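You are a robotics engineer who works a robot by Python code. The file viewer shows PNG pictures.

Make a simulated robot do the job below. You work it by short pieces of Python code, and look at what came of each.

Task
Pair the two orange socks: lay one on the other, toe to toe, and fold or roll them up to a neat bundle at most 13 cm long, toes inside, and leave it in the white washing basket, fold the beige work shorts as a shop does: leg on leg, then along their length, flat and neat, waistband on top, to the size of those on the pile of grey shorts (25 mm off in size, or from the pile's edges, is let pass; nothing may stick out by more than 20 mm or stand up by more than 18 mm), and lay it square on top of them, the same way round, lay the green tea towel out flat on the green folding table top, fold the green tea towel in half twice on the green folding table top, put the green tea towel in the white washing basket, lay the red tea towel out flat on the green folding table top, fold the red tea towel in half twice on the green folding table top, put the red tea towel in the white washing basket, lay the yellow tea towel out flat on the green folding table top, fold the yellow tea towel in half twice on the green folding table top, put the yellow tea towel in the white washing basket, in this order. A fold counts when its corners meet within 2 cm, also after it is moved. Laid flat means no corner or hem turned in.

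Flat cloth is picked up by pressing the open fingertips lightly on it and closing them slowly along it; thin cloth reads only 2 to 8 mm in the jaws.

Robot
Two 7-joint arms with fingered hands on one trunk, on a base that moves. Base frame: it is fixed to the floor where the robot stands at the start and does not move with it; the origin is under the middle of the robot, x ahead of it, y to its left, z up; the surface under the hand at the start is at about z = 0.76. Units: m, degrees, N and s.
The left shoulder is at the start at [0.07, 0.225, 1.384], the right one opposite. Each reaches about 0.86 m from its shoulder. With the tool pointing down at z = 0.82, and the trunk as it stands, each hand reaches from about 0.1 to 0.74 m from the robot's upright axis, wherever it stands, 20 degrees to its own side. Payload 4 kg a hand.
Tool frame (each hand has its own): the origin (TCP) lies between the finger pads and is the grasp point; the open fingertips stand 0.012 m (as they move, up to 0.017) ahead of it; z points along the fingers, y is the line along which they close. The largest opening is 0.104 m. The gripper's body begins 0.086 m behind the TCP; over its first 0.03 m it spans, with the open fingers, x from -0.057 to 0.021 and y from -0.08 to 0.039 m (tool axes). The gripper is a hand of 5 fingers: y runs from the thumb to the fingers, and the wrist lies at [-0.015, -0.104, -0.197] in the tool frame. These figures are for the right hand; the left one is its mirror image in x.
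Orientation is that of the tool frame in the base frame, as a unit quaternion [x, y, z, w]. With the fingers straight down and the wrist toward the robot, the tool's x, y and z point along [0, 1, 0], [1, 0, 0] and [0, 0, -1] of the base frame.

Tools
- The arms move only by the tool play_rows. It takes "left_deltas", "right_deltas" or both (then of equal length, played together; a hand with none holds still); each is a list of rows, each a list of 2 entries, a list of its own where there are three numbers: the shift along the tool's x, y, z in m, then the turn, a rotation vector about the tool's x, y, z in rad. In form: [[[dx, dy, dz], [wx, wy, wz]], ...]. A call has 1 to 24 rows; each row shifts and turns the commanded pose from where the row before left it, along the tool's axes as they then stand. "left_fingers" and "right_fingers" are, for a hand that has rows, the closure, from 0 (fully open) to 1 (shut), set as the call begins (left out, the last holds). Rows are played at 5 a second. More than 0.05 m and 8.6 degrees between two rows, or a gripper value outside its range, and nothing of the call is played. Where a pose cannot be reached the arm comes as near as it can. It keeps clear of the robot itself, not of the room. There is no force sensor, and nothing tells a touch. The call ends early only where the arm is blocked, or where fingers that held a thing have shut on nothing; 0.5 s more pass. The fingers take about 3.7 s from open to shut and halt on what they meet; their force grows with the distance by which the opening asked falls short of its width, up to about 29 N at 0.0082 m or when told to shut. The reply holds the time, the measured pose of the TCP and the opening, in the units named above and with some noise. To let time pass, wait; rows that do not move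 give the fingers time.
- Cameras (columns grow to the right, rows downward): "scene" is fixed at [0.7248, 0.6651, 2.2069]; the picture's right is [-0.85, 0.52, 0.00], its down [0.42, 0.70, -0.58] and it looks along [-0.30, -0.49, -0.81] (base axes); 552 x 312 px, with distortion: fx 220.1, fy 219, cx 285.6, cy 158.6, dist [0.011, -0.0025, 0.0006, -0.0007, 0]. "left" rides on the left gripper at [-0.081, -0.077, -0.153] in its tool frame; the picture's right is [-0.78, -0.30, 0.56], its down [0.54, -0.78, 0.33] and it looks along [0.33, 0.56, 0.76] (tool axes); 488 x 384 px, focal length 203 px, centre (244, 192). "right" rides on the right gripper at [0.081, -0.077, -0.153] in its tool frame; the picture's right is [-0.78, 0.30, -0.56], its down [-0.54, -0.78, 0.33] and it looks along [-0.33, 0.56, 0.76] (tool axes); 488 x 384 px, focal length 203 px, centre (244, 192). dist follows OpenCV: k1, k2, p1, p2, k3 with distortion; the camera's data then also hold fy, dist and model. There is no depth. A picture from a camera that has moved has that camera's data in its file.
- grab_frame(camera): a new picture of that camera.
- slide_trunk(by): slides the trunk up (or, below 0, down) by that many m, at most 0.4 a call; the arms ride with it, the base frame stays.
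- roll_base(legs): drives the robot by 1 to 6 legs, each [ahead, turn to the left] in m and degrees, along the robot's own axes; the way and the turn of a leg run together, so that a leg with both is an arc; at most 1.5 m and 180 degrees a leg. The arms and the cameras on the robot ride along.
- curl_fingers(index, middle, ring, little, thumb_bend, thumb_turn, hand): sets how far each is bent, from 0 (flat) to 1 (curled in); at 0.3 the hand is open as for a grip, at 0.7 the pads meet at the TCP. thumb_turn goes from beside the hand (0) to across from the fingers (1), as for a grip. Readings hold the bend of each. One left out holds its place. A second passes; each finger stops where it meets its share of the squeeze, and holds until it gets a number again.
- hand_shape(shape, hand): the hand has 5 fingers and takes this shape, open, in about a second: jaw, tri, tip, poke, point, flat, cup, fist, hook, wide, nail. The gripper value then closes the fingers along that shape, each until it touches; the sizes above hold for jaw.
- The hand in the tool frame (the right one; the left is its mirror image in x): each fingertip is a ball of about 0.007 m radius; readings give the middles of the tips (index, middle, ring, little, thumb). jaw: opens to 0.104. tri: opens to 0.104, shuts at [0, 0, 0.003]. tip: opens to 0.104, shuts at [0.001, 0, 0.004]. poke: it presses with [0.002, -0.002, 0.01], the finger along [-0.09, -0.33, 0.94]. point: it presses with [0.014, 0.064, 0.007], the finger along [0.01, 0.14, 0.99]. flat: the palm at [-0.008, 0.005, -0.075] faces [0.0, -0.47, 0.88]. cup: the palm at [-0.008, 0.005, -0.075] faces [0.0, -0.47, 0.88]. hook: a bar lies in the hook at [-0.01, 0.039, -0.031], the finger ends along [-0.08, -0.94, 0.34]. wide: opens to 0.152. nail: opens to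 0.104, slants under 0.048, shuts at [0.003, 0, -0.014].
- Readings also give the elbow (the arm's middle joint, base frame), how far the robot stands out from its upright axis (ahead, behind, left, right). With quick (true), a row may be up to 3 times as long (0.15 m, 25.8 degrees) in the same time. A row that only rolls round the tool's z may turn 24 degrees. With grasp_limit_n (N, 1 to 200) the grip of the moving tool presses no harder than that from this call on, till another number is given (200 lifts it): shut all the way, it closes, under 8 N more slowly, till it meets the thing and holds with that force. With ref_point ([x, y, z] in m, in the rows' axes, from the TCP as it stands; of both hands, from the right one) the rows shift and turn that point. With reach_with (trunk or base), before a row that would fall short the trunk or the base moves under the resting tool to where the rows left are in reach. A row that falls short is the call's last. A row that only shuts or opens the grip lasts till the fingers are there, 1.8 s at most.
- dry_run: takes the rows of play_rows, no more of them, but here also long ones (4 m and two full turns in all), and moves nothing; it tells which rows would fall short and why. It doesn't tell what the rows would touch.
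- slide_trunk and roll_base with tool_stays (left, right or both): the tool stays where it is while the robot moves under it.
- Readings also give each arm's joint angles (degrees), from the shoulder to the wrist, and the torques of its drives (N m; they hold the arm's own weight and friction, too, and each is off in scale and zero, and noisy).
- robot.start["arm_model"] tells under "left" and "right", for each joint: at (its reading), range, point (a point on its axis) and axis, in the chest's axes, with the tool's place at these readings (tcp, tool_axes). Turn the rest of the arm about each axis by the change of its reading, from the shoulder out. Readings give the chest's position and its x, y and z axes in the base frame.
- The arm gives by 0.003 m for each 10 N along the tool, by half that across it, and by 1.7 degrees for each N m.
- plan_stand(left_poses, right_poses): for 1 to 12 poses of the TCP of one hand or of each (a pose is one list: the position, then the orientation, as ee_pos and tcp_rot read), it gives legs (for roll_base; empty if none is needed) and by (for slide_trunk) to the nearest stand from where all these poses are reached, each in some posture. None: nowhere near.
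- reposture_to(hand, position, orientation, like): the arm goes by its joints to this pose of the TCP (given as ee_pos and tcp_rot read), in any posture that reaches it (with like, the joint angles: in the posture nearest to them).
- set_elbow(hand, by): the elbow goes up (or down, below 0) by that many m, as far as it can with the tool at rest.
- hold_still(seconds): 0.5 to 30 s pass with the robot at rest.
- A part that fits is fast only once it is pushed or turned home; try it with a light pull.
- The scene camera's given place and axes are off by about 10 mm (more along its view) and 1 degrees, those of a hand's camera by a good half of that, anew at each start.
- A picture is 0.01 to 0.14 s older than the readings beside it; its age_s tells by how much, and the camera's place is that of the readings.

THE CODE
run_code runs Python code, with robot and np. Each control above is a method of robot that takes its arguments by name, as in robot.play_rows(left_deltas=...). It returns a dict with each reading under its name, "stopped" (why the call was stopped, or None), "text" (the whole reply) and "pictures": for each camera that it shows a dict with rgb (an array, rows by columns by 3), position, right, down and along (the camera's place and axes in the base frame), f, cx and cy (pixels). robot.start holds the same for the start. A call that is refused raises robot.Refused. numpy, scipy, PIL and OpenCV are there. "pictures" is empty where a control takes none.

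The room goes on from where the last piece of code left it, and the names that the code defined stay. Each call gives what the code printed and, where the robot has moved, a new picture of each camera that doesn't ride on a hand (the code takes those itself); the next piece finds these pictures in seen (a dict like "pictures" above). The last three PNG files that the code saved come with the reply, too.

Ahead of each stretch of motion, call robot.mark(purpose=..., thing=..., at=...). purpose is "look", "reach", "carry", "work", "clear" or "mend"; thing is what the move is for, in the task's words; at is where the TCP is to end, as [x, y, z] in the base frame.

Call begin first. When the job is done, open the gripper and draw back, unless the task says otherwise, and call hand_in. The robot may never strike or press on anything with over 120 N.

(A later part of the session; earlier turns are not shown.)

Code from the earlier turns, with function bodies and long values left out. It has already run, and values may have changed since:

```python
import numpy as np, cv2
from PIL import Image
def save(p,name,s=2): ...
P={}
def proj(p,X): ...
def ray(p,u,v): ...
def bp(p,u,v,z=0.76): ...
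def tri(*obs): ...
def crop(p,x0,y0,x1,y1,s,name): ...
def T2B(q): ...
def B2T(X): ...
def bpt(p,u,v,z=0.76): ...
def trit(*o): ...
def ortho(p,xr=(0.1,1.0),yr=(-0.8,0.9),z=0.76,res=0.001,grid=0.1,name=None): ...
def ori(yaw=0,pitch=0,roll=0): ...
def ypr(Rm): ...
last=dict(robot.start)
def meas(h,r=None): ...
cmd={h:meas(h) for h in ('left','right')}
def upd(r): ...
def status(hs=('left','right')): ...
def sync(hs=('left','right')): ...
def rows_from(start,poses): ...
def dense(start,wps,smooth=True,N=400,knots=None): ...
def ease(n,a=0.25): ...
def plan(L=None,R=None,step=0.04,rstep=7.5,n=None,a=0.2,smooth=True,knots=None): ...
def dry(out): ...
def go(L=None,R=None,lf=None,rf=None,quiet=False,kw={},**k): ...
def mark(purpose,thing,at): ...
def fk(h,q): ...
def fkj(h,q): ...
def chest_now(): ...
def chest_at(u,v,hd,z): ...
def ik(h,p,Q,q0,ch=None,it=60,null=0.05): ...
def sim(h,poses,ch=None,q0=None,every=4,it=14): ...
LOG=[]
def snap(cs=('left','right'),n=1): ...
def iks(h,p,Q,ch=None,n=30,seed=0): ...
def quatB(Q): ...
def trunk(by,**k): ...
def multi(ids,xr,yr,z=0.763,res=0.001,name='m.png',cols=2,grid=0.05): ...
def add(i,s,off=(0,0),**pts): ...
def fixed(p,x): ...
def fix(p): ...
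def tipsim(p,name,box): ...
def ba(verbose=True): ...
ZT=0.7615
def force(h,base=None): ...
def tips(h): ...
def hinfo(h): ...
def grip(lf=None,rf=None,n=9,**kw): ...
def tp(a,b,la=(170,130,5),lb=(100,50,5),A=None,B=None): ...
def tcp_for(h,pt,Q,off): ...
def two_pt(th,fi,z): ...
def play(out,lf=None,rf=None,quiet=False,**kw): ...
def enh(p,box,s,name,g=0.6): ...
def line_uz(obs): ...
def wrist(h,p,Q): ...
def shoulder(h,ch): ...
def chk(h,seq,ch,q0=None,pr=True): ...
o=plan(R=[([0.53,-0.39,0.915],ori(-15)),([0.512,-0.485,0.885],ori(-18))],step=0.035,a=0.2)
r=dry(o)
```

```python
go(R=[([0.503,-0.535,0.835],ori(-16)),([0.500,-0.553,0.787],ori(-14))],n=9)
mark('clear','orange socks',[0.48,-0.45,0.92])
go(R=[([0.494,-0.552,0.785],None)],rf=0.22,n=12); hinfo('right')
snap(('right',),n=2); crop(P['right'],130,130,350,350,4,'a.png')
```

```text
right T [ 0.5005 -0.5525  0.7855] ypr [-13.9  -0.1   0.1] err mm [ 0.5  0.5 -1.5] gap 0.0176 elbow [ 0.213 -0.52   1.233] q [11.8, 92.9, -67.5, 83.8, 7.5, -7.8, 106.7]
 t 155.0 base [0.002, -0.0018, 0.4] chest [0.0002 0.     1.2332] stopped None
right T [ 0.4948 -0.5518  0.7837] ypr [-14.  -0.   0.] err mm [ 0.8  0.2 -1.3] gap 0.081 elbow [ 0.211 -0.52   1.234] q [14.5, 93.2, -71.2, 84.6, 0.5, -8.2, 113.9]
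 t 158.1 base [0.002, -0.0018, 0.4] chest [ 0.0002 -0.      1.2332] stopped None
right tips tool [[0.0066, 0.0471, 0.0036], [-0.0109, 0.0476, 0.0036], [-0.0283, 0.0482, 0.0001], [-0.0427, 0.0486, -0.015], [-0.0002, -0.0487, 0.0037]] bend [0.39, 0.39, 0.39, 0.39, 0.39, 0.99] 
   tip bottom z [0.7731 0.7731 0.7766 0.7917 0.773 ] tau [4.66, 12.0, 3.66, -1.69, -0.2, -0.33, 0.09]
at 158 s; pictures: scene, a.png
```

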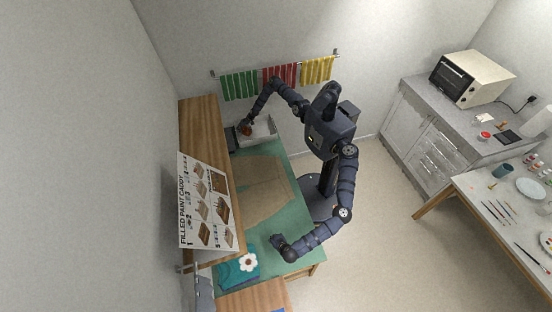

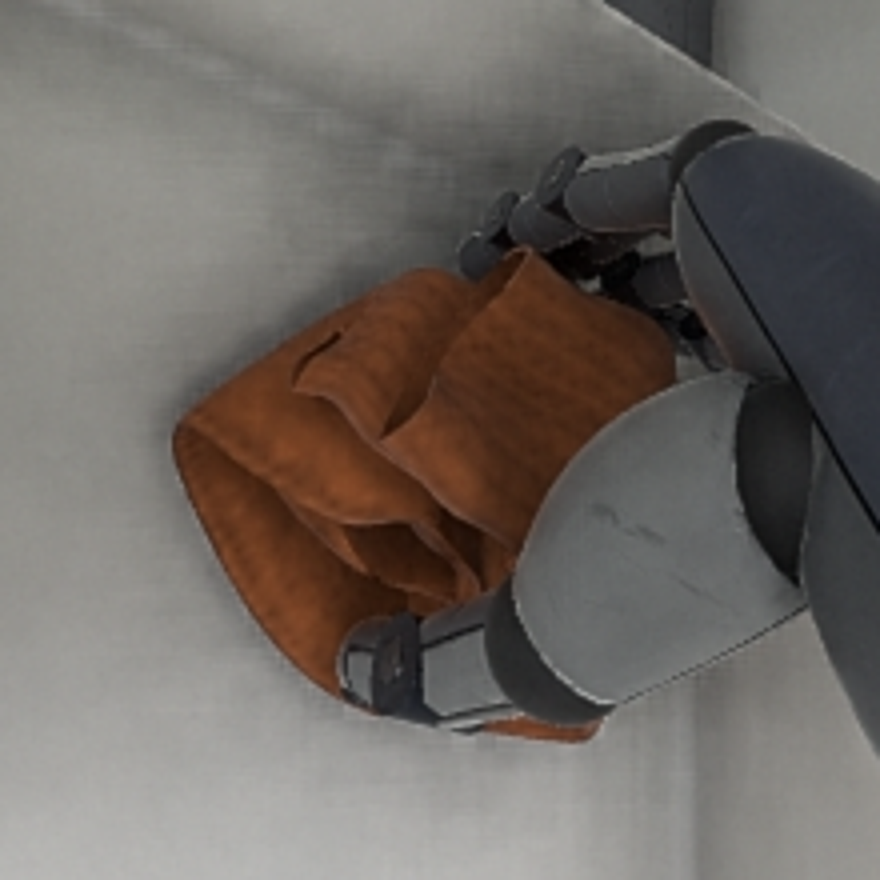

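```python
go(R=[([0.495,-0.55,0.83],ori(-14)),([0.50,-0.50,0.885],ori(-10)),([0.51,-0.42,0.93],ori(0))],n=11)
snap(('right',),n=4); save(P['right'],'right.png'); 
print([(p['id'],p['cam'],B2T(p['position']).round(2).tolist()) for p in LOG[-6:]])
multi([P['right'],LOG[-3]],(0.4,0.95),(-0.72,-0.28),z=0.79,res=0.0006)
```

```text
right T [ 0.5108 -0.4195  0.9287] ypr [-0.1  0.  -0.2] err mm [ 0.8  0.5 -1.3] gap 0.081 elbow [ 0.226 -0.481  1.375] q [-6.2, 118.4, -43.2, 114.2, 17.8, -12.4, 104.0]
 t 160.6 base [0.002, -0.0018, 0.4] chest [0.0003 0.0003 1.2324] stopped None
[(75, 'right', [0.35, 0.23, 0.97]), (76, 'left', [0.39, 0.56, 1.06]), (77, 'right', [0.48, -0.15, 1.08]), (78, 'right', [0.47, -0.38, 1.04]), (79, 'right', [0.45, -0.45, 0.94]), (80, 'right', [0.44, -0.34, 1.08])]
at 161 s; pictures: scene, right.png, m.png
```

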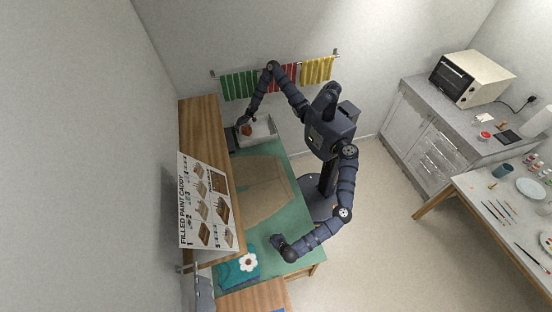

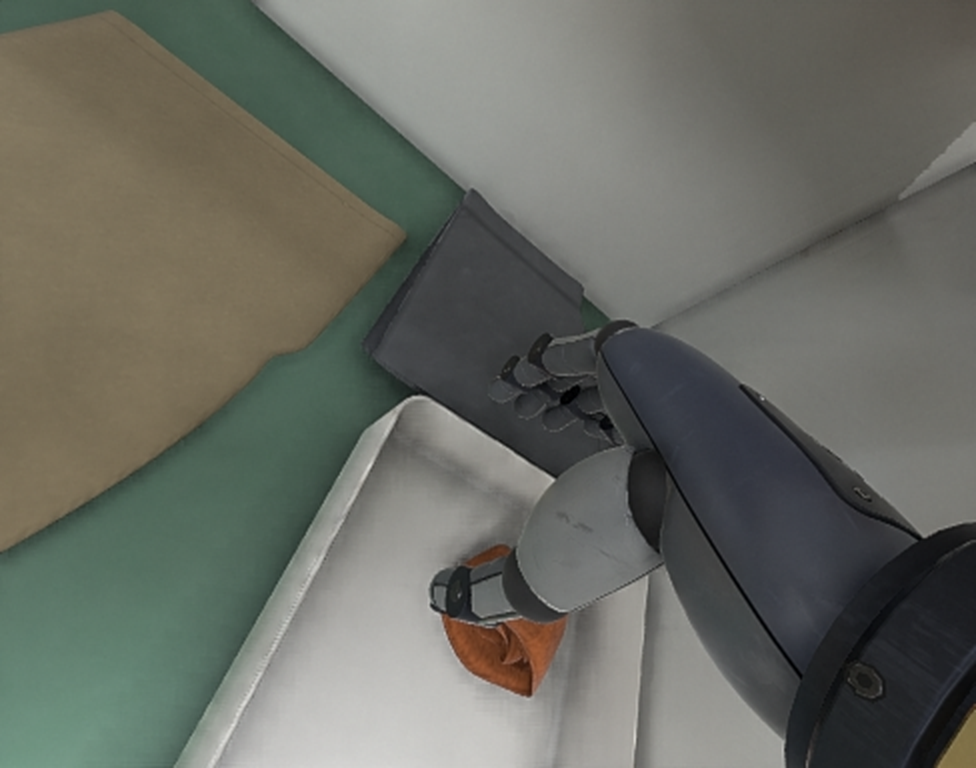

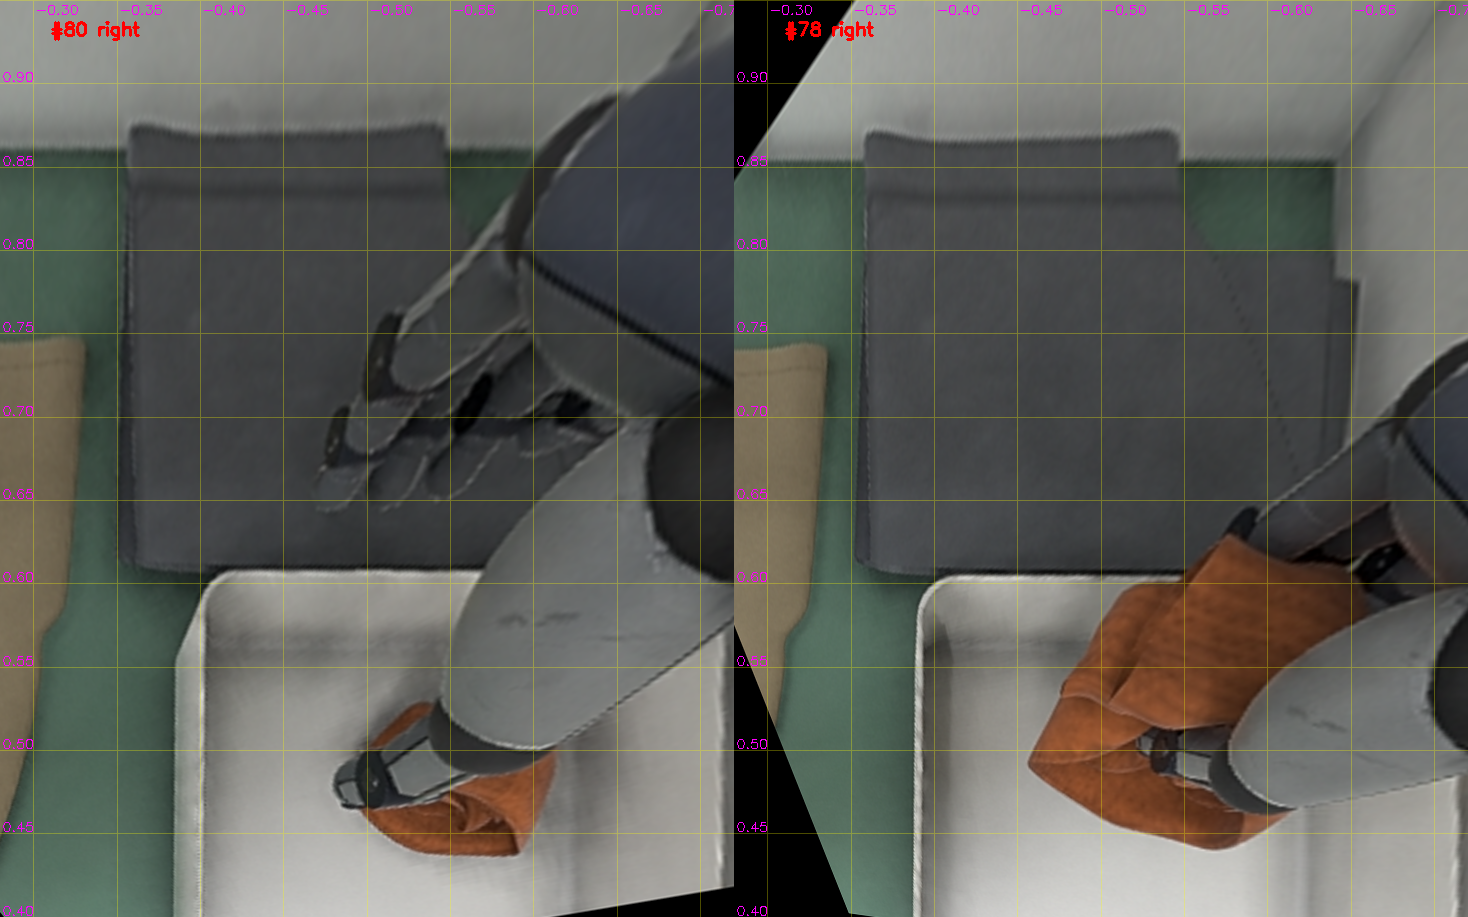

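```python
print('wb far-left',trit((LOG[78],325/2,52/2),(LOG[80],470/2,188/2),(LOG[77],541/2,260/2),(LOG[2],665/3,575/3)))
print('wb far-right',trit((LOG[78],499/2,164/2),(LOG[80],582/2,287/2),(LOG[2],742/3,646/3)))
print('near-left',trit((LOG[78],218/2,288/2),(LOG[80],363/2,347/2),(LOG[2],580/3,670/3)))
print('table far right corner',bpt(LOG[78],567/2,220/2,ZT),bpt(LOG[2],778/3,683/3,ZT))
enh(LOG[78],(95,15,305,205),5,'a.png',0.5); enh(LOG[19],(315,0,450,70),9,'b.png',0.5); enh(LOG[2],(185,183,265,275),11,'c.png',0.5)
```

```text
wb far-left (array([ 0.8734, -0.3546,  0.7862]), [0.0051, 0.0026, 0.0025, 0.006])
wb far-right (array([ 0.882 , -0.5466,  0.7847]), [0.0009, 0.0007, 0.0007])
near-left (array([ 0.6359, -0.3524,  0.7572]), [0.0037, 0.0024, 0.0043])
table far right corner [ 0.9005 -0.6724  0.7615] [ 0.8987 -0.6597  0.7615]
at 161 s; pictures: a.png, b.png, c.png
```

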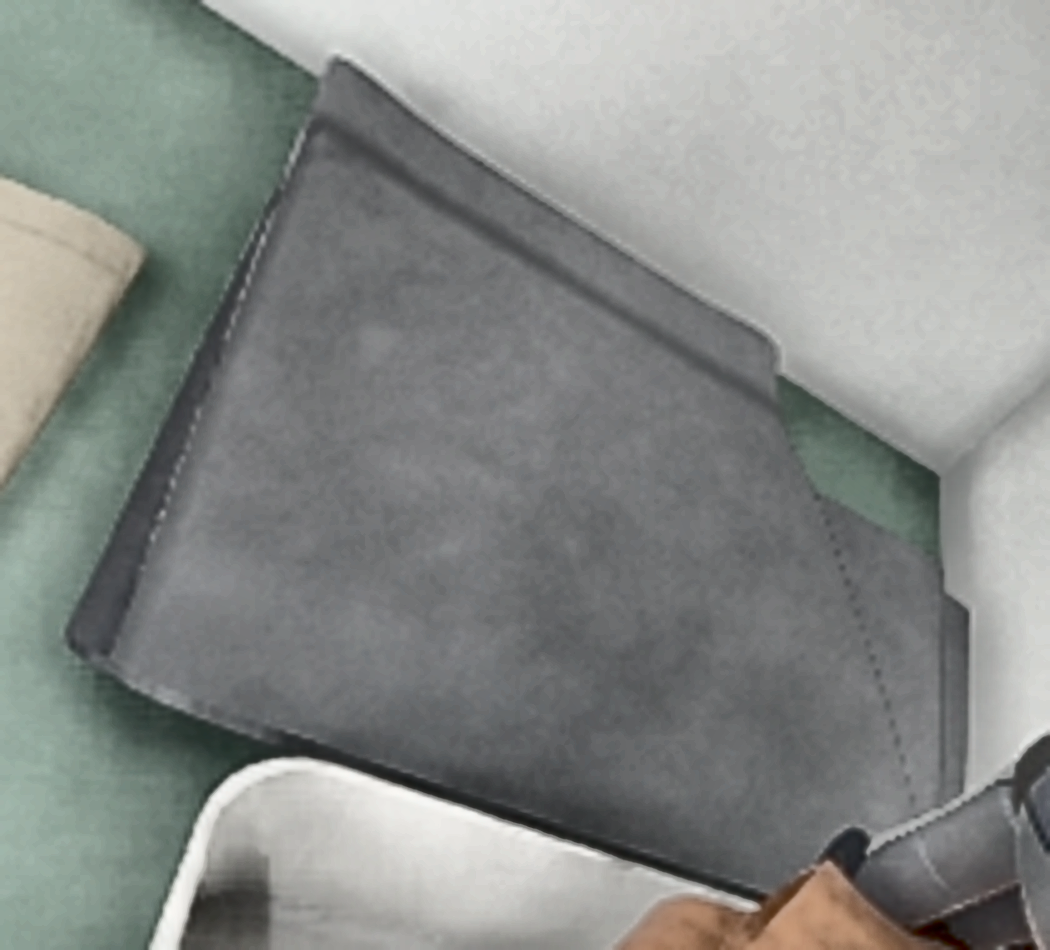

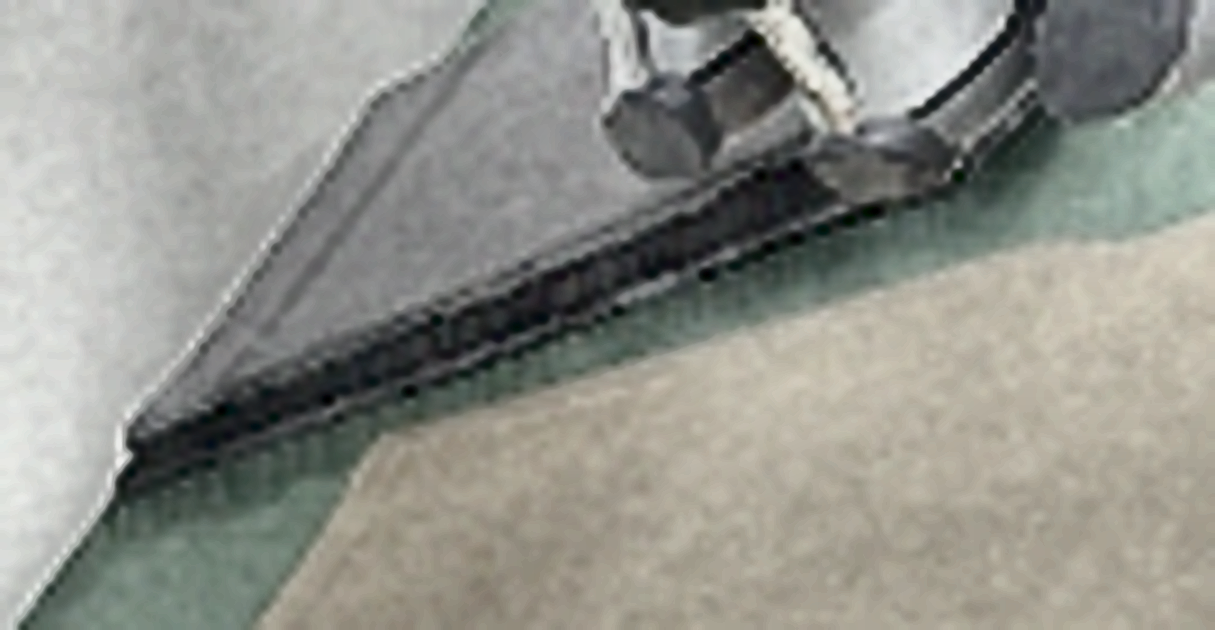

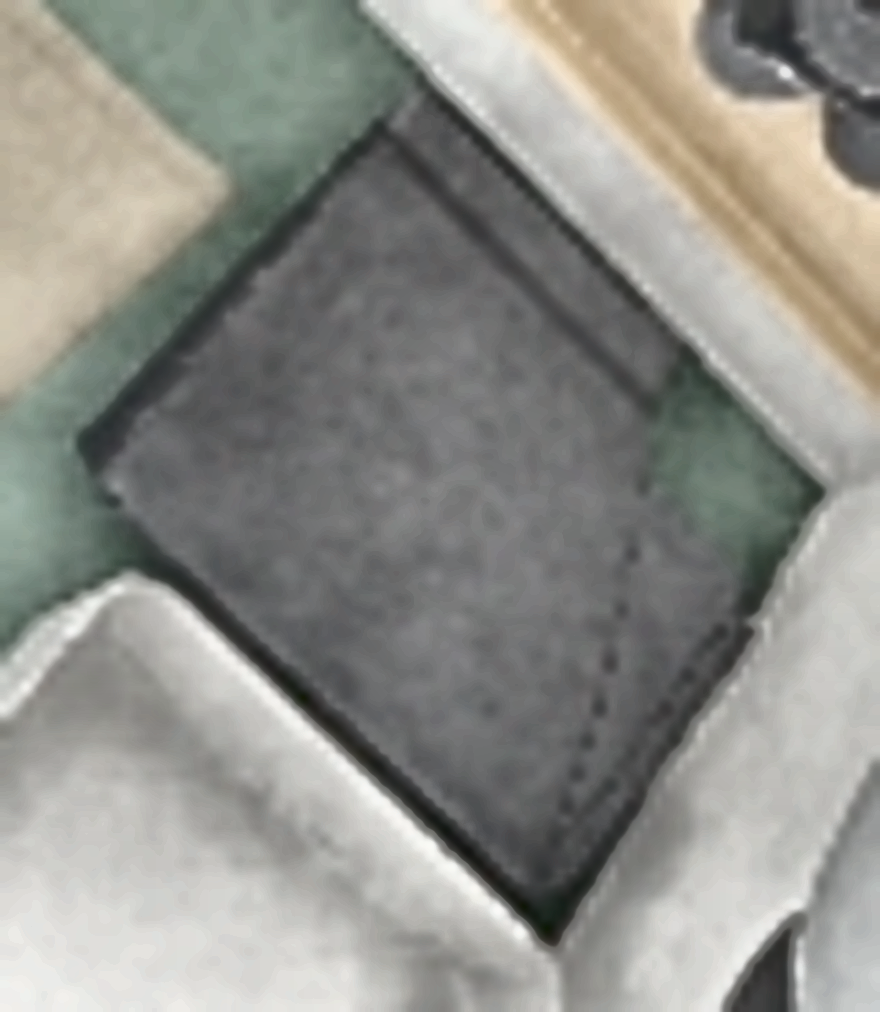

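```python
def P7(p,Q): return [float(x) for x in T2B(p)]+quatB(Q)
Rs=[([0.74,0.285,0.772],ori(90,0,-25)),([0.74,0.0,0.90],ori(90,0,-40)),([0.745,-0.30,0.785],ori(90,15,-30))]
Ls=[([0.32,0.165,0.772],ori(-90)),([0.32,0.0,0.86],ori(-90)),([0.322,-0.19,0.785],ori(-90))]
r=robot.plan_stand(left_poses=[P7(*x) for x in Ls],right_poses=[P7(*x) for x in Rs]); print(r['text'])
for ch in (chest_at(0.10,0.03,20,1.23),chest_at(0.10,0.025,14.3,1.23)):
    print(shoulder('left',ch),shoulder('right',ch))
    chk('right',Rs,ch,[60,0,-86,66,67,-45,-9]); chk('left',Ls,ch,[75,48,-81,50,123,-80,-107])
multi([LOG[70],LOG[8],LOG[72],LOG[77]],(0.25,0.8),(-0.35,0.35),z=0.766,res=0.001)
```

```text
legs: [[0.0, -26.6], [0.1677, 0.0], [0.0, 41.6]]
by: 0.0
[0.0888 0.2654 1.23  ] [ 0.2427 -0.1575  1.23  ]
   r [0.74 0.28 0.77] d 0.61 e 0.000 [ 57.   4. -76.  43.  60. -30. -40.] elb [ 0.51 -0.07  1.05] wr [0.67 0.18 0.96]
   r [0.74 0.   0.9 ] d 0.42 e 0.000 [ 49.  60. -68. 105.  46. -31. -28.] elb [ 0.47 -0.37  1.12] wr [ 0.62 -0.1   1.06]
   r [ 0.74 -0.3   0.78] d 0.59 e 0.000 [   7.   46.   10.   53.  105.  -71. -127.] elb [ 0.37 -0.37  1.01] wr [ 0.66 -0.45  0.93]
   l [0.32 0.16 0.77] d 0.36 e 0.000 [ 38.  44. -86. 119.  66. -51. -42.] elb [0.16 0.52 1.03] wr [0.33 0.27 0.97]
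   l [0.32 0.   0.86] d 0.34 e 0.000 [ 41.  15. -87. 123.  51. -69. -10.] elb [0.27 0.4  0.99] wr [0.33 0.1  1.06]
   l [ 0.32 -0.19  0.78] d 0.50 e 0.000 [ 23. -15. -89.  86.  34. -65. -18.] elb [0.24 0.21 0.94] wr [ 0.34 -0.09  0.98]
[0.1123 0.2603 1.23  ] [ 0.2234 -0.1757  1.23  ]
   r [0.74 0.28 0.77] d 0.63 e 0.000 [ 59. -10. -74.  25.  72. -29. -58.] elb [ 0.47 -0.03  1.07] wr [0.67 0.18 0.96]
   r [0.74 0.   0.9 ] d 0.44 e 0.000 [ 54.  51. -72. 100.  49. -33. -32.] elb [ 0.46 -0.37  1.1 ] wr [ 0.62 -0.1   1.06]
   r [ 0.74 -0.3   0.78] d 0.59 e 0.000 [  18.   44.   -2.   51.  105.  -70. -127.] elb [ 0.37 -0.38  1.01] wr [ 0.66 -0.45  0.93]
   l [0.32 0.16 0.77] d 0.34 e 0.000 [ 36.  50. -85. 123.  63. -47. -39.] elb [0.18 0.53 1.05] wr [0.33 0.27 0.97]
   l [0.32 0.   0.86] d 0.32 e 0.000 [ 39.  20. -84. 127.  48. -69.  -7.] elb [0.28 0.4  0.99] wr [0.33 0.1  1.06]
   l [ 0.32 -0.19  0.78] d 0.48 e 0.000 [ 26. -11. -88.  90.  33. -64. -12.] elb [0.27 0.21 0.94] wr [ 0.34 -0.09  0.98]
at 161 s; pictures: scene, m.png
```

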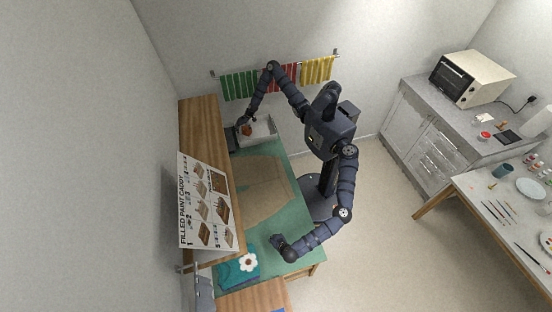

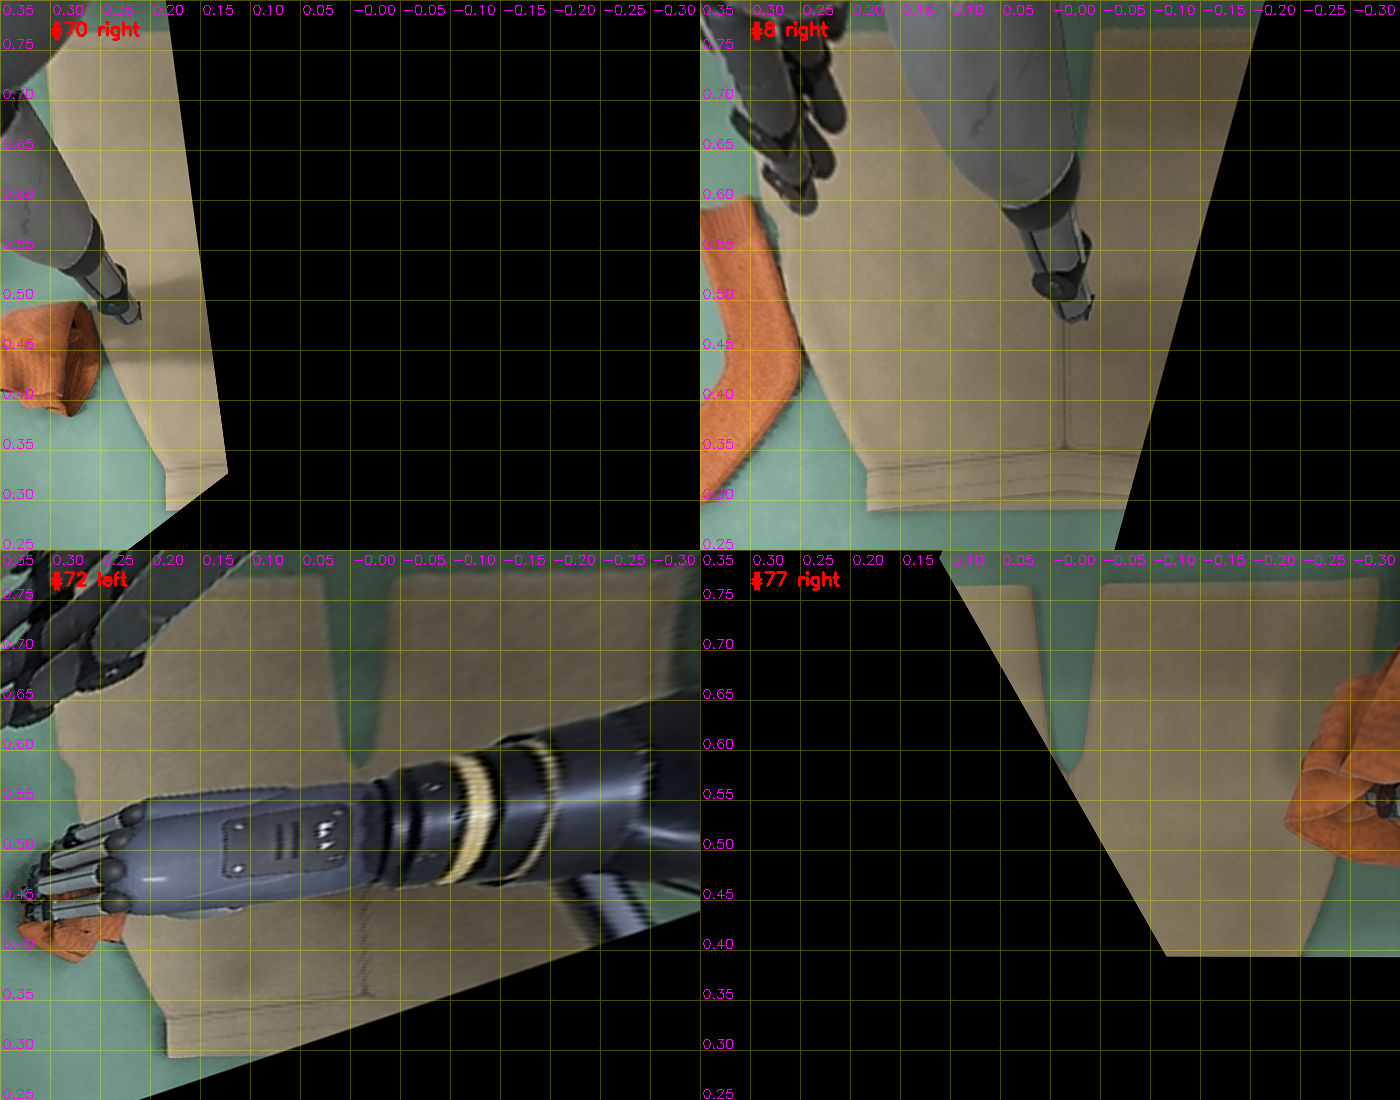

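```python
def base(legs,**k):
    r=upd(robot.roll_base(legs=legs,**k)); ts=k.get('tool_stays')
    for h in cmd:
        if ts not in (h,'both'): cmd[h]=meas(h)
    status(); b=last['robot x, y, heading']; print('base T',B2T([b[0],b[1],0])[:2],b[2]+14.3); return r
mark('reach','beige work shorts',[0.748,0.28,0.772])
o=plan(R=[([0.52,-0.22,0.91],ori(25)),([0.53,0.02,0.87],ori(72,0,-12))],L=[([0.36,0.40,0.90],ori(-92)),([0.22,0.22,0.87],ori(-98))],step=0.04,a=0.2)
r=dry(o); print(len(o['left']))
if 'every row' in r['text']:
    play(o,lf=0.65,rf=0.65)
    snap(('left','right'),n=2); save(P['left'],'left.png'); save(P['right'],'right.png')
```

```text
every row is in reach
left fingertips at the last pose, as now bent (base frame): [[0.252, 0.136, 0.868], [0.268, 0.13, 0.867], [0.284, 0.124, 0.871], [0.296, 0.116, 0.883], [0.278, 0.185, 0.868]]
right fingertips at the last pose, as now bent (base frame): [[0.539, -0.069, 0.865], [0.553, -0.078, 0.868], [0.567, -0.086, 0.875], [0.578, -0.091, 0.893], [0.493, -0.153, 0.867]]
16
left T [0.2204 0.2207 0.87  ] ypr [-97.7  -0.1  -0. ] err mm [0.4 0.7 0. ] gap 0.0356 elbow [0.065 0.554 1.161] q [62.3, 66.9, -96.3, 131.3, 92.1, -50.1, -58.5]
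right T [0.5298 0.0206 0.8694] ypr [ 72.    0.  -12.1] err mm [-0.2  0.6 -0.6] gap 0.0366 elbow [ 0.328 -0.34   1.013] q [34.0, 36.9, -48.2, 108.3, 44.1, -63.9, -10.4]
 t 164.9 base [0.002, -0.0018, 0.4] chest [0.0001 0.0001 1.2319] stopped None
at 165 s; pictures: scene, left.png, right.png
```

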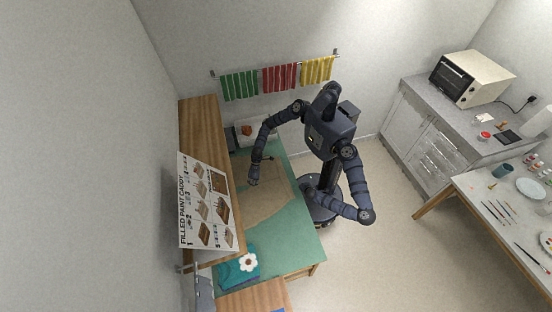

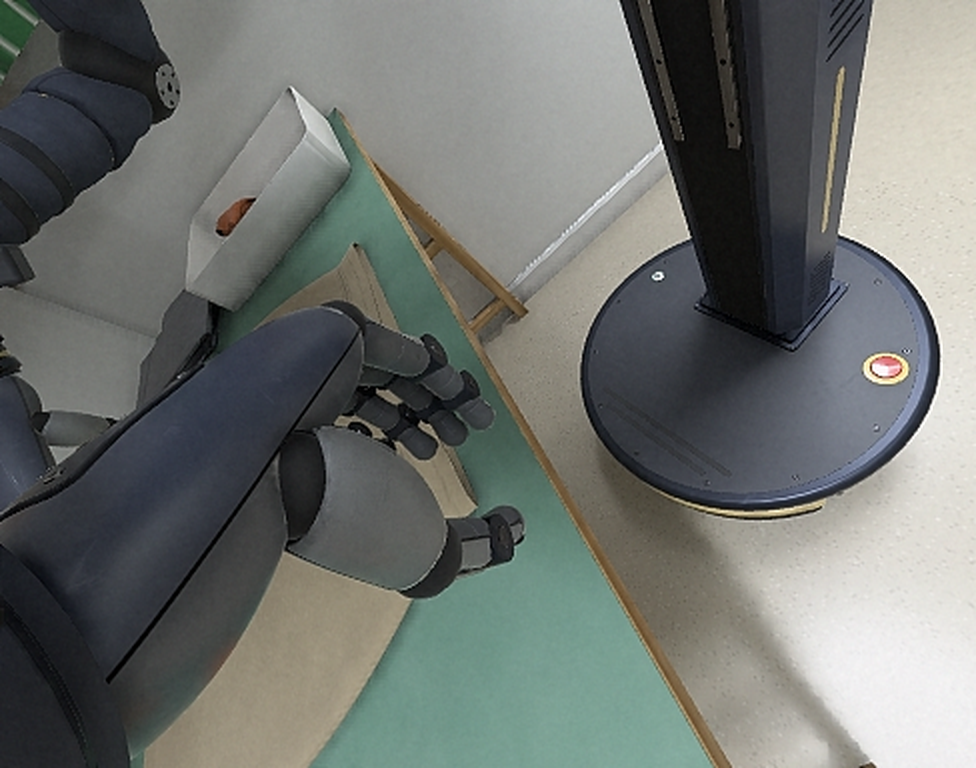

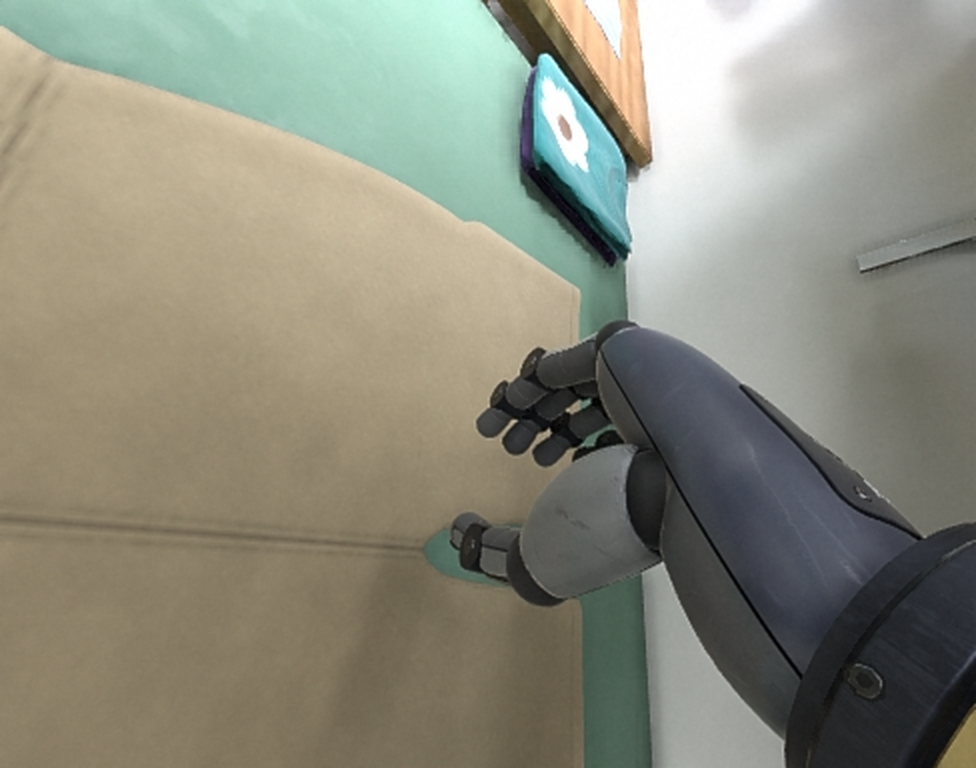

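```python
base([[0.14,7.5]])
snap(('left','right','scene'),n=2)
multi([P['left'],P['right']],(0.2,0.85),(-0.35,0.4),z=0.766,res=0.001)
```

```text
left T [0.324  0.2911 0.8701] ypr [-90.3  -0.    0. ] err mm [0. 0. 0.] gap 0.0356 elbow [0.126 0.601 1.161] q [62.3, 66.9, -96.2, 131.4, 92.2, -50.1, -58.4]
right T [0.6573 0.1324 0.8687] ypr [ 79.3  -0.  -12. ] err mm [0. 0. 0.] gap 0.0366 elbow [ 0.503 -0.253  1.013] q [33.9, 37.0, -48.1, 108.3, 44.1, -63.8, -10.4]
 t 166.7 base [0.1419, 0.0055, 7.8] chest [0.1348 0.0442 1.2318] stopped None
base T [0.1361 0.0404] 22.1
at 167 s; pictures: scene, m.png
```

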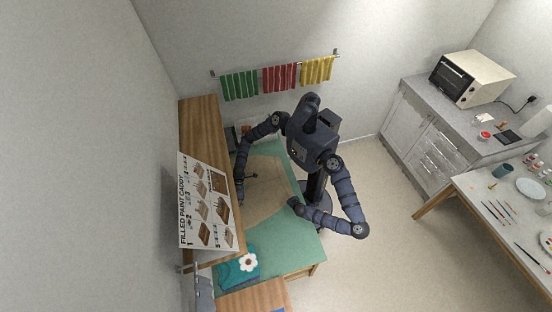

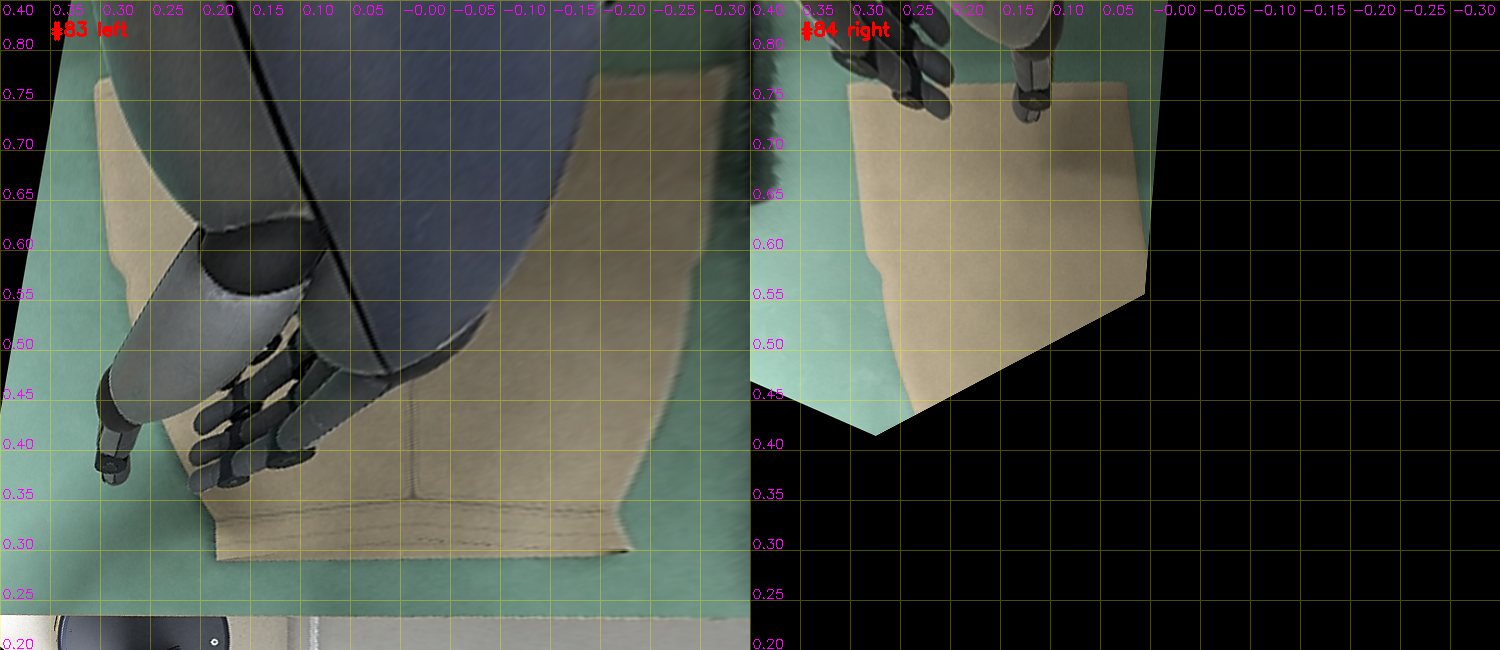

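```python
gL=np.array([0.308,0.159]); gR=np.array([0.746,0.279])
def arc1(th):
    c,s=np.cos(np.radians(th)),np.sin(np.radians(th)); f=th/180
    pl=[0.308+0.004*f,0.0045+0.1545*c,0.772+0.10*s+0.016*f]
    pr=[0.746+0.003*f,0.009+0.27*c,0.772+0.155*s+0.016*f]
    return (np.array(pl),ori(-90)),(np.array(pr),ori(90,0,-15-25*s))
A=[arc1(t) for t in np.linspace(0,180,13)]
o={'left':[a[0] for a in A],'right':[a[1] for a in A]}
r=dry(o)
sim('right',o['right'],every=2,it=30); sim('left',o['left'],every=2,it=30)
```

```text
left hand would fall short: row 8, 9, 10, 11, 12, 13 (row 8: the arm would meet the robot's body; short by 0.005 m and 0.0 degrees; the last pose is in reach with the trunk moved by -0.55 m; with reach_with the robot looks for a place from which the rows are in reach)
left fingertips at the last pose, as now bent (base frame): [[0.252, -0.246, 0.784], [0.268, -0.25, 0.784], [0.284, -0.255, 0.788], [0.298, -0.26, 0.8], [0.27, -0.198, 0.785]]
right fingertips at the last pose, as now bent (base frame): [[0.662, -0.413, 0.783], [0.678, -0.417, 0.788], [0.693, -0.42, 0.796], [0.703, -0.42, 0.812], [0.655, -0.464, 0.786]]
0 [0.75 0.28 0.77] [ 90.  -0. -15.] err 0.000 [ 49.   8. -57.  52.  57. -44. -44.] elb [ 0.53 -0.07  1.02] wr [0.71 0.17 0.97]
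2 [0.75 0.24 0.85] [ 90.  -0. -28.] err 0.000 [ 48.  21. -60.  80.  40. -49. -26.] elb [ 0.55 -0.15  1.03] wr [0.67 0.14 1.03]
4 [0.75 0.14 0.91] [ 90.  -0. -37.] err 0.000 [ 44.  40. -57. 103.  36. -51. -23.] elb [ 0.54 -0.25  1.05] wr [0.64 0.04 1.08]
6 [0.75 0.01 0.94] [ 90.  -0. -40.] err 0.000 [ 37.  64. -52. 115.  46. -39. -28.] elb [ 0.49 -0.37  1.11] wr [ 0.63 -0.1   1.1 ]
8 [ 0.75 -0.13  0.92] [ 90.  -0. -37.] err 0.000 [ 31.  85. -55. 110.  86. -19. -62.] elb [ 0.43 -0.43  1.2 ] wr [ 0.64 -0.23  1.08]
10 [ 0.75 -0.22  0.86] [ 90.  -0. -28.] err 0.000 [  16.   87.  -47.   93.  135.  -28. -110.] elb [ 0.43 -0.44  1.2 ] wr [ 0.67 -0.33  1.04]
12 [ 0.75 -0.26  0.79] [ 90.  -0. -15.] err 0.000 [   6.   66.  -21.   70.  113.  -56. -104.] elb [ 0.43 -0.4   1.09] wr [ 0.71 -0.37  0.98]
0 [0.31 0.16 0.77] [-90.  -0.   0.] err 0.000 [ 39.  43. -94. 124.  56. -48. -34.] elb [0.18 0.53 1.03] wr [0.32 0.26 0.97]
2 [0.31 0.14 0.82] [-90.  -0.   0.] err 0.000 [ 34.  40. -83. 132.  55. -61. -29.] elb [0.18 0.52 1.01] wr [0.32 0.24 1.02]
4 [0.31 0.08 0.86] [-90.  -0.   0.] err 0.000 [ 36.  28. -83. 135.  51. -71. -16.] elb [0.23 0.47 0.99] wr [0.32 0.19 1.06]
6 [0.31 0.   0.88] [-90.  -0.   0.] err 0.000 [ 39.  12. -89. 129.  45. -75.  -4.] elb [0.29 0.4  0.98] wr [0.32 0.11 1.08]
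8 [ 0.31 -0.07  0.87] [-90.  -0.   0.] err 0.000 [ 37.  -1. -93. 118.  41. -74.  -0.] elb [0.31 0.33 0.97] wr [0.33 0.03 1.07]
10 [ 0.31 -0.13  0.84] [-90.  -0.   0.] err 0.000 [ 28.  -9. -94. 105.  35. -73.  -6.] elb [0.28 0.27 0.95] wr [ 0.33 -0.02  1.03]
12 [ 0.31 -0.15  0.79] [-90.  -0.   0.] err 0.000 [ 19. -10. -91.  96.  29. -69. -16.] elb [0.24 0.25 0.93] wr [ 0.33 -0.05  0.99]
at 167 s; pictures: scene
```

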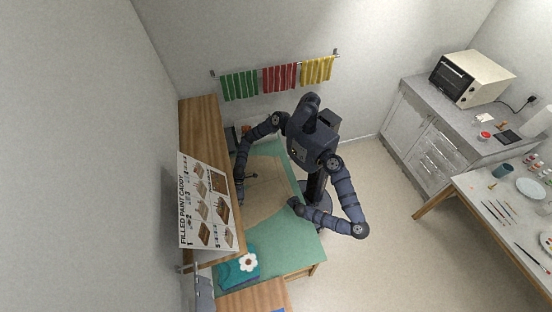

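```python
def arc1(th,rl=-25,yl=-90,hl=0.10):
    c,s=np.cos(np.radians(th)),np.sin(np.radians(th)); f=th/180; w=min(1,th/80)
    pl=[0.308+0.004*f,0.0045+0.1545*c,0.772+hl*s+0.016*f]
    pr=[0.746+0.003*f,0.009+0.27*c,0.772+0.15*s+0.016*f]
    return (np.array(pl),ori(-90+(yl+90)*w,0,rl*w)),(np.array(pr),ori(90,0,-15-28*s-8*f))
for k in (dict(rl=-20),dict(rl=-30),dict(rl=-15,yl=-105),dict(rl=-30,yl=-100,hl=0.09)):
    A=[arc1(t,**k) for t in np.linspace(0,180,19)]
    print(k); r=robot.dry_run(left_deltas=rows_from(cmd['left'],[a[0] for a in A]),right_deltas=rows_from(cmd['right'],[a[1] for a in A])); print('  ',r['text'].split('\n')[0][:330])
```

```text
{'rl': -20}
   left hand would fall short: row 18, 19 (row 18: the arm would meet the robot's body; short by 0.008 m and 0.0 degrees; the last pose is in reach with the trunk moved by -0.1 m; with reach_with the robot looks for a place from which the rows are in reach)
{'rl': -30}
   left hand would fall short: row 17, 18, 19 (row 17: the arm would meet the robot's body; short by 0.009 m and 0.0 degrees; the last pose is in reach with the trunk moved by -0.1 m; with reach_with the robot looks for a place from which the rows are in reach)
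{'rl': -15, 'yl': -105}
   left hand would fall short: row 16, 17, 18, 19 (row 16: the arm would meet the robot's body; short by 0.009 m and 0.0 degrees; no clear posture reaches the last pose from here; it does with the base -0.1 m ahead and 0.0 to the left and the trunk moved by -0.15; it does with the tool turned by [-14.0, -4.0, 3.0] degrees about the
{'rl': -30, 'yl': -100, 'hl': 0.09}
   left hand would fall short: row 16, 17, 18, 19 (row 16: the arm would meet the robot's body; short by 0.018 m and 0.0 degrees; no clear posture reaches the last pose from here; it does with the tool turned by [-13.0, -6.0, 5.0] degrees about the base axes; with reach_with the robot looks for a place from which the rows are in re
at 167 s; pictures: scene
```

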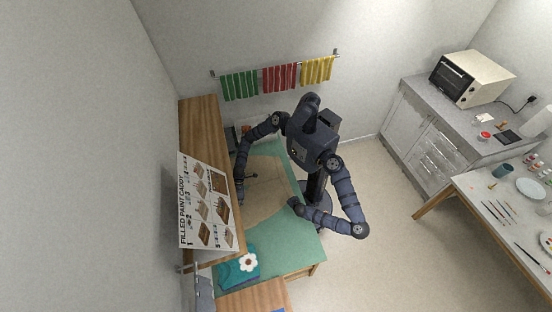

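```python
def dry2(Lp=None,Rp=None,dz=0,shift=None,pr=True):
    "dry run as if the trunk were moved by dz"
    kw={}
    for h,ps in (('left',Lp),('right',Rp)):
        if ps:
            if len(ps)>24: ps=[ps[int(round(i))] for i in np.linspace(0,len(ps)-1,24)]
            if shift is not None:
                c,C=chest_now(); c2,C2=shift; ps=[(C@C2.T@(np.array(p)-c2)+c,C@C2.T@Q) for p,Q in ps]
            kw[h+'_deltas']=rows_from(cmd[h],[(np.array(p)-[0,0,dz],Q) for p,Q in ps])
    t=robot.dry_run(**kw)['text']; t='\n   '.join(l[:260] for l in t.split('\n') if 'fingertips' not in l)
    if pr: print('  ',t)
    return 'every row' in t
for dz in (0,-0.04,-0.08):
  for k in (dict(rl=-20),dict(rl=-22,yl=-78)):
    A=[arc1(t,**k) for t in np.linspace(0,180,19)]
    print(dz,k); dry2([a[0] for a in A]+[(A[-1][0][0]+[0,-0.05,0],A[-1][0][1])],[a[1] for a in A]+[(A[-1][1][0]+[0,-0.05,0],A[-1][1][1])],dz)
```

```text
0 {'rl': -20}
   left hand would fall short: row 18, 19, 20 (row 18: the arm would meet the robot's body; short by 0.008 m and 0.0 degrees; no clear posture reaches the last pose from here; it does with the tool turned by [-25.0, -16.0, 7.0] degrees about the base axes; with r
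0 {'rl': -22, 'yl': -78}
   left hand would fall short: row 20 (row 20: the arm would meet the robot's body; short by 0.048 m and 0.0 degrees; no clear posture reaches the last pose from here; it does with the base -0.1 m ahead and 0.0 to the left and the trunk moved by -0.15; it does wi
-0.04 {'rl': -20}
   left hand would fall short: row 19, 20 (row 19: the arm would meet the robot's body; short by 0.013 m and 0.0 degrees; no clear posture reaches the last pose from here; it does with the tool turned by [-25.0, -16.0, 7.0] degrees about the base axes; with reach
-0.04 {'rl': -22, 'yl': -78}
   left hand would fall short: row 20 (row 20: the arm would meet the robot's body; short by 0.05 m and 0.0 degrees; no clear posture reaches the last pose from here; it does with the base -0.2 m ahead and 0.0 to the left and the trunk moved by -0.3; it does with
-0.08 {'rl': -20}
   left hand would fall short: row 11, 20 (row 11: the arm would meet the robot's body; short by 0.006 m and 0.0 degrees; no clear posture reaches the last pose from here; it does with the tool turned by [-27.0, 7.0, 10.0] degrees about the base axes; with reach_
-0.08 {'rl': -22, 'yl': -78}
   left hand would fall short: row 20 (row 20: the arm would meet the robot's body; short by 0.037 m and 0.0 degrees; no clear posture reaches the last pose from here; it does with the base -0.2 m ahead and 0.0 to the left and the trunk moved by -0.3; it does wit
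at 167 s; pictures: scene
```

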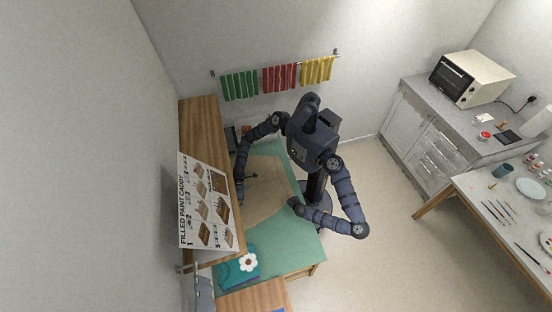

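```python
mark('reach','beige work shorts',[*gR,0.772])
go(L=[([0.311,0.19,0.825],ori(-90)),([*gL,0.785],ori(-90))],R=[([0.73,0.255,0.825],ori(88,0,-15)),([*gR,0.786],ori(90,0,-15))],n=9)
tauL=np.array(last['left_joint torques']); tauR=np.array(last['right_joint torques'])
snap(('left','right'),n=2); print(tips('left'),tips('right'))
crop(P['left'],170,130,370,330,4,'a.png'); crop(P['right'],120,130,320,330,4,'b.png')
a=ortho(P['left'],(0.25,0.40),(0.08,0.25),0.766,0.0003,0.02); b=ortho(P['right'],(0.66,0.81),(0.20,0.37),0.766,0.0003,0.02); Image.fromarray(np.hstack([a[:500],b[:500]])).save('m.png')
```

```text
left T [0.307  0.1582 0.7847] ypr [-90.2  -0.    0. ] err mm [-1.  -0.8 -0.3] gap 0.0356 elbow [0.207 0.542 1.054] q [46.8, 42.9, -101.0, 126.3, 56.6, -45.5, -28.6]
right T [0.7451 0.2788 0.7877] ypr [ 90.1   0.  -14.9] err mm [-0.9 -0.2  1.7] gap 0.0366 elbow [ 0.53  -0.076  1.023] q [48.6, 8.7, -54.7, 55.1, 54.6, -47.1, -43.4]
 t 168.9 base [0.1419, 0.0055, 7.8] chest [0.1333 0.0434 1.2318] stopped None
[[0.3017 0.1333 0.7811]
 [0.3176 0.1331 0.7813]
 [0.334  0.1321 0.7847]
 [0.3488 0.13   0.7969]
 [0.3073 0.1841 0.7818]] [[0.7403 0.3039 0.7819]
 [0.7568 0.3032 0.7867]
 [0.7717 0.3048 0.7946]
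 [0.7823 0.3068 0.811 ]
 [0.7466 0.2533 0.7852]]
at 169 s; pictures: scene, a.png, b.png, m.png
```

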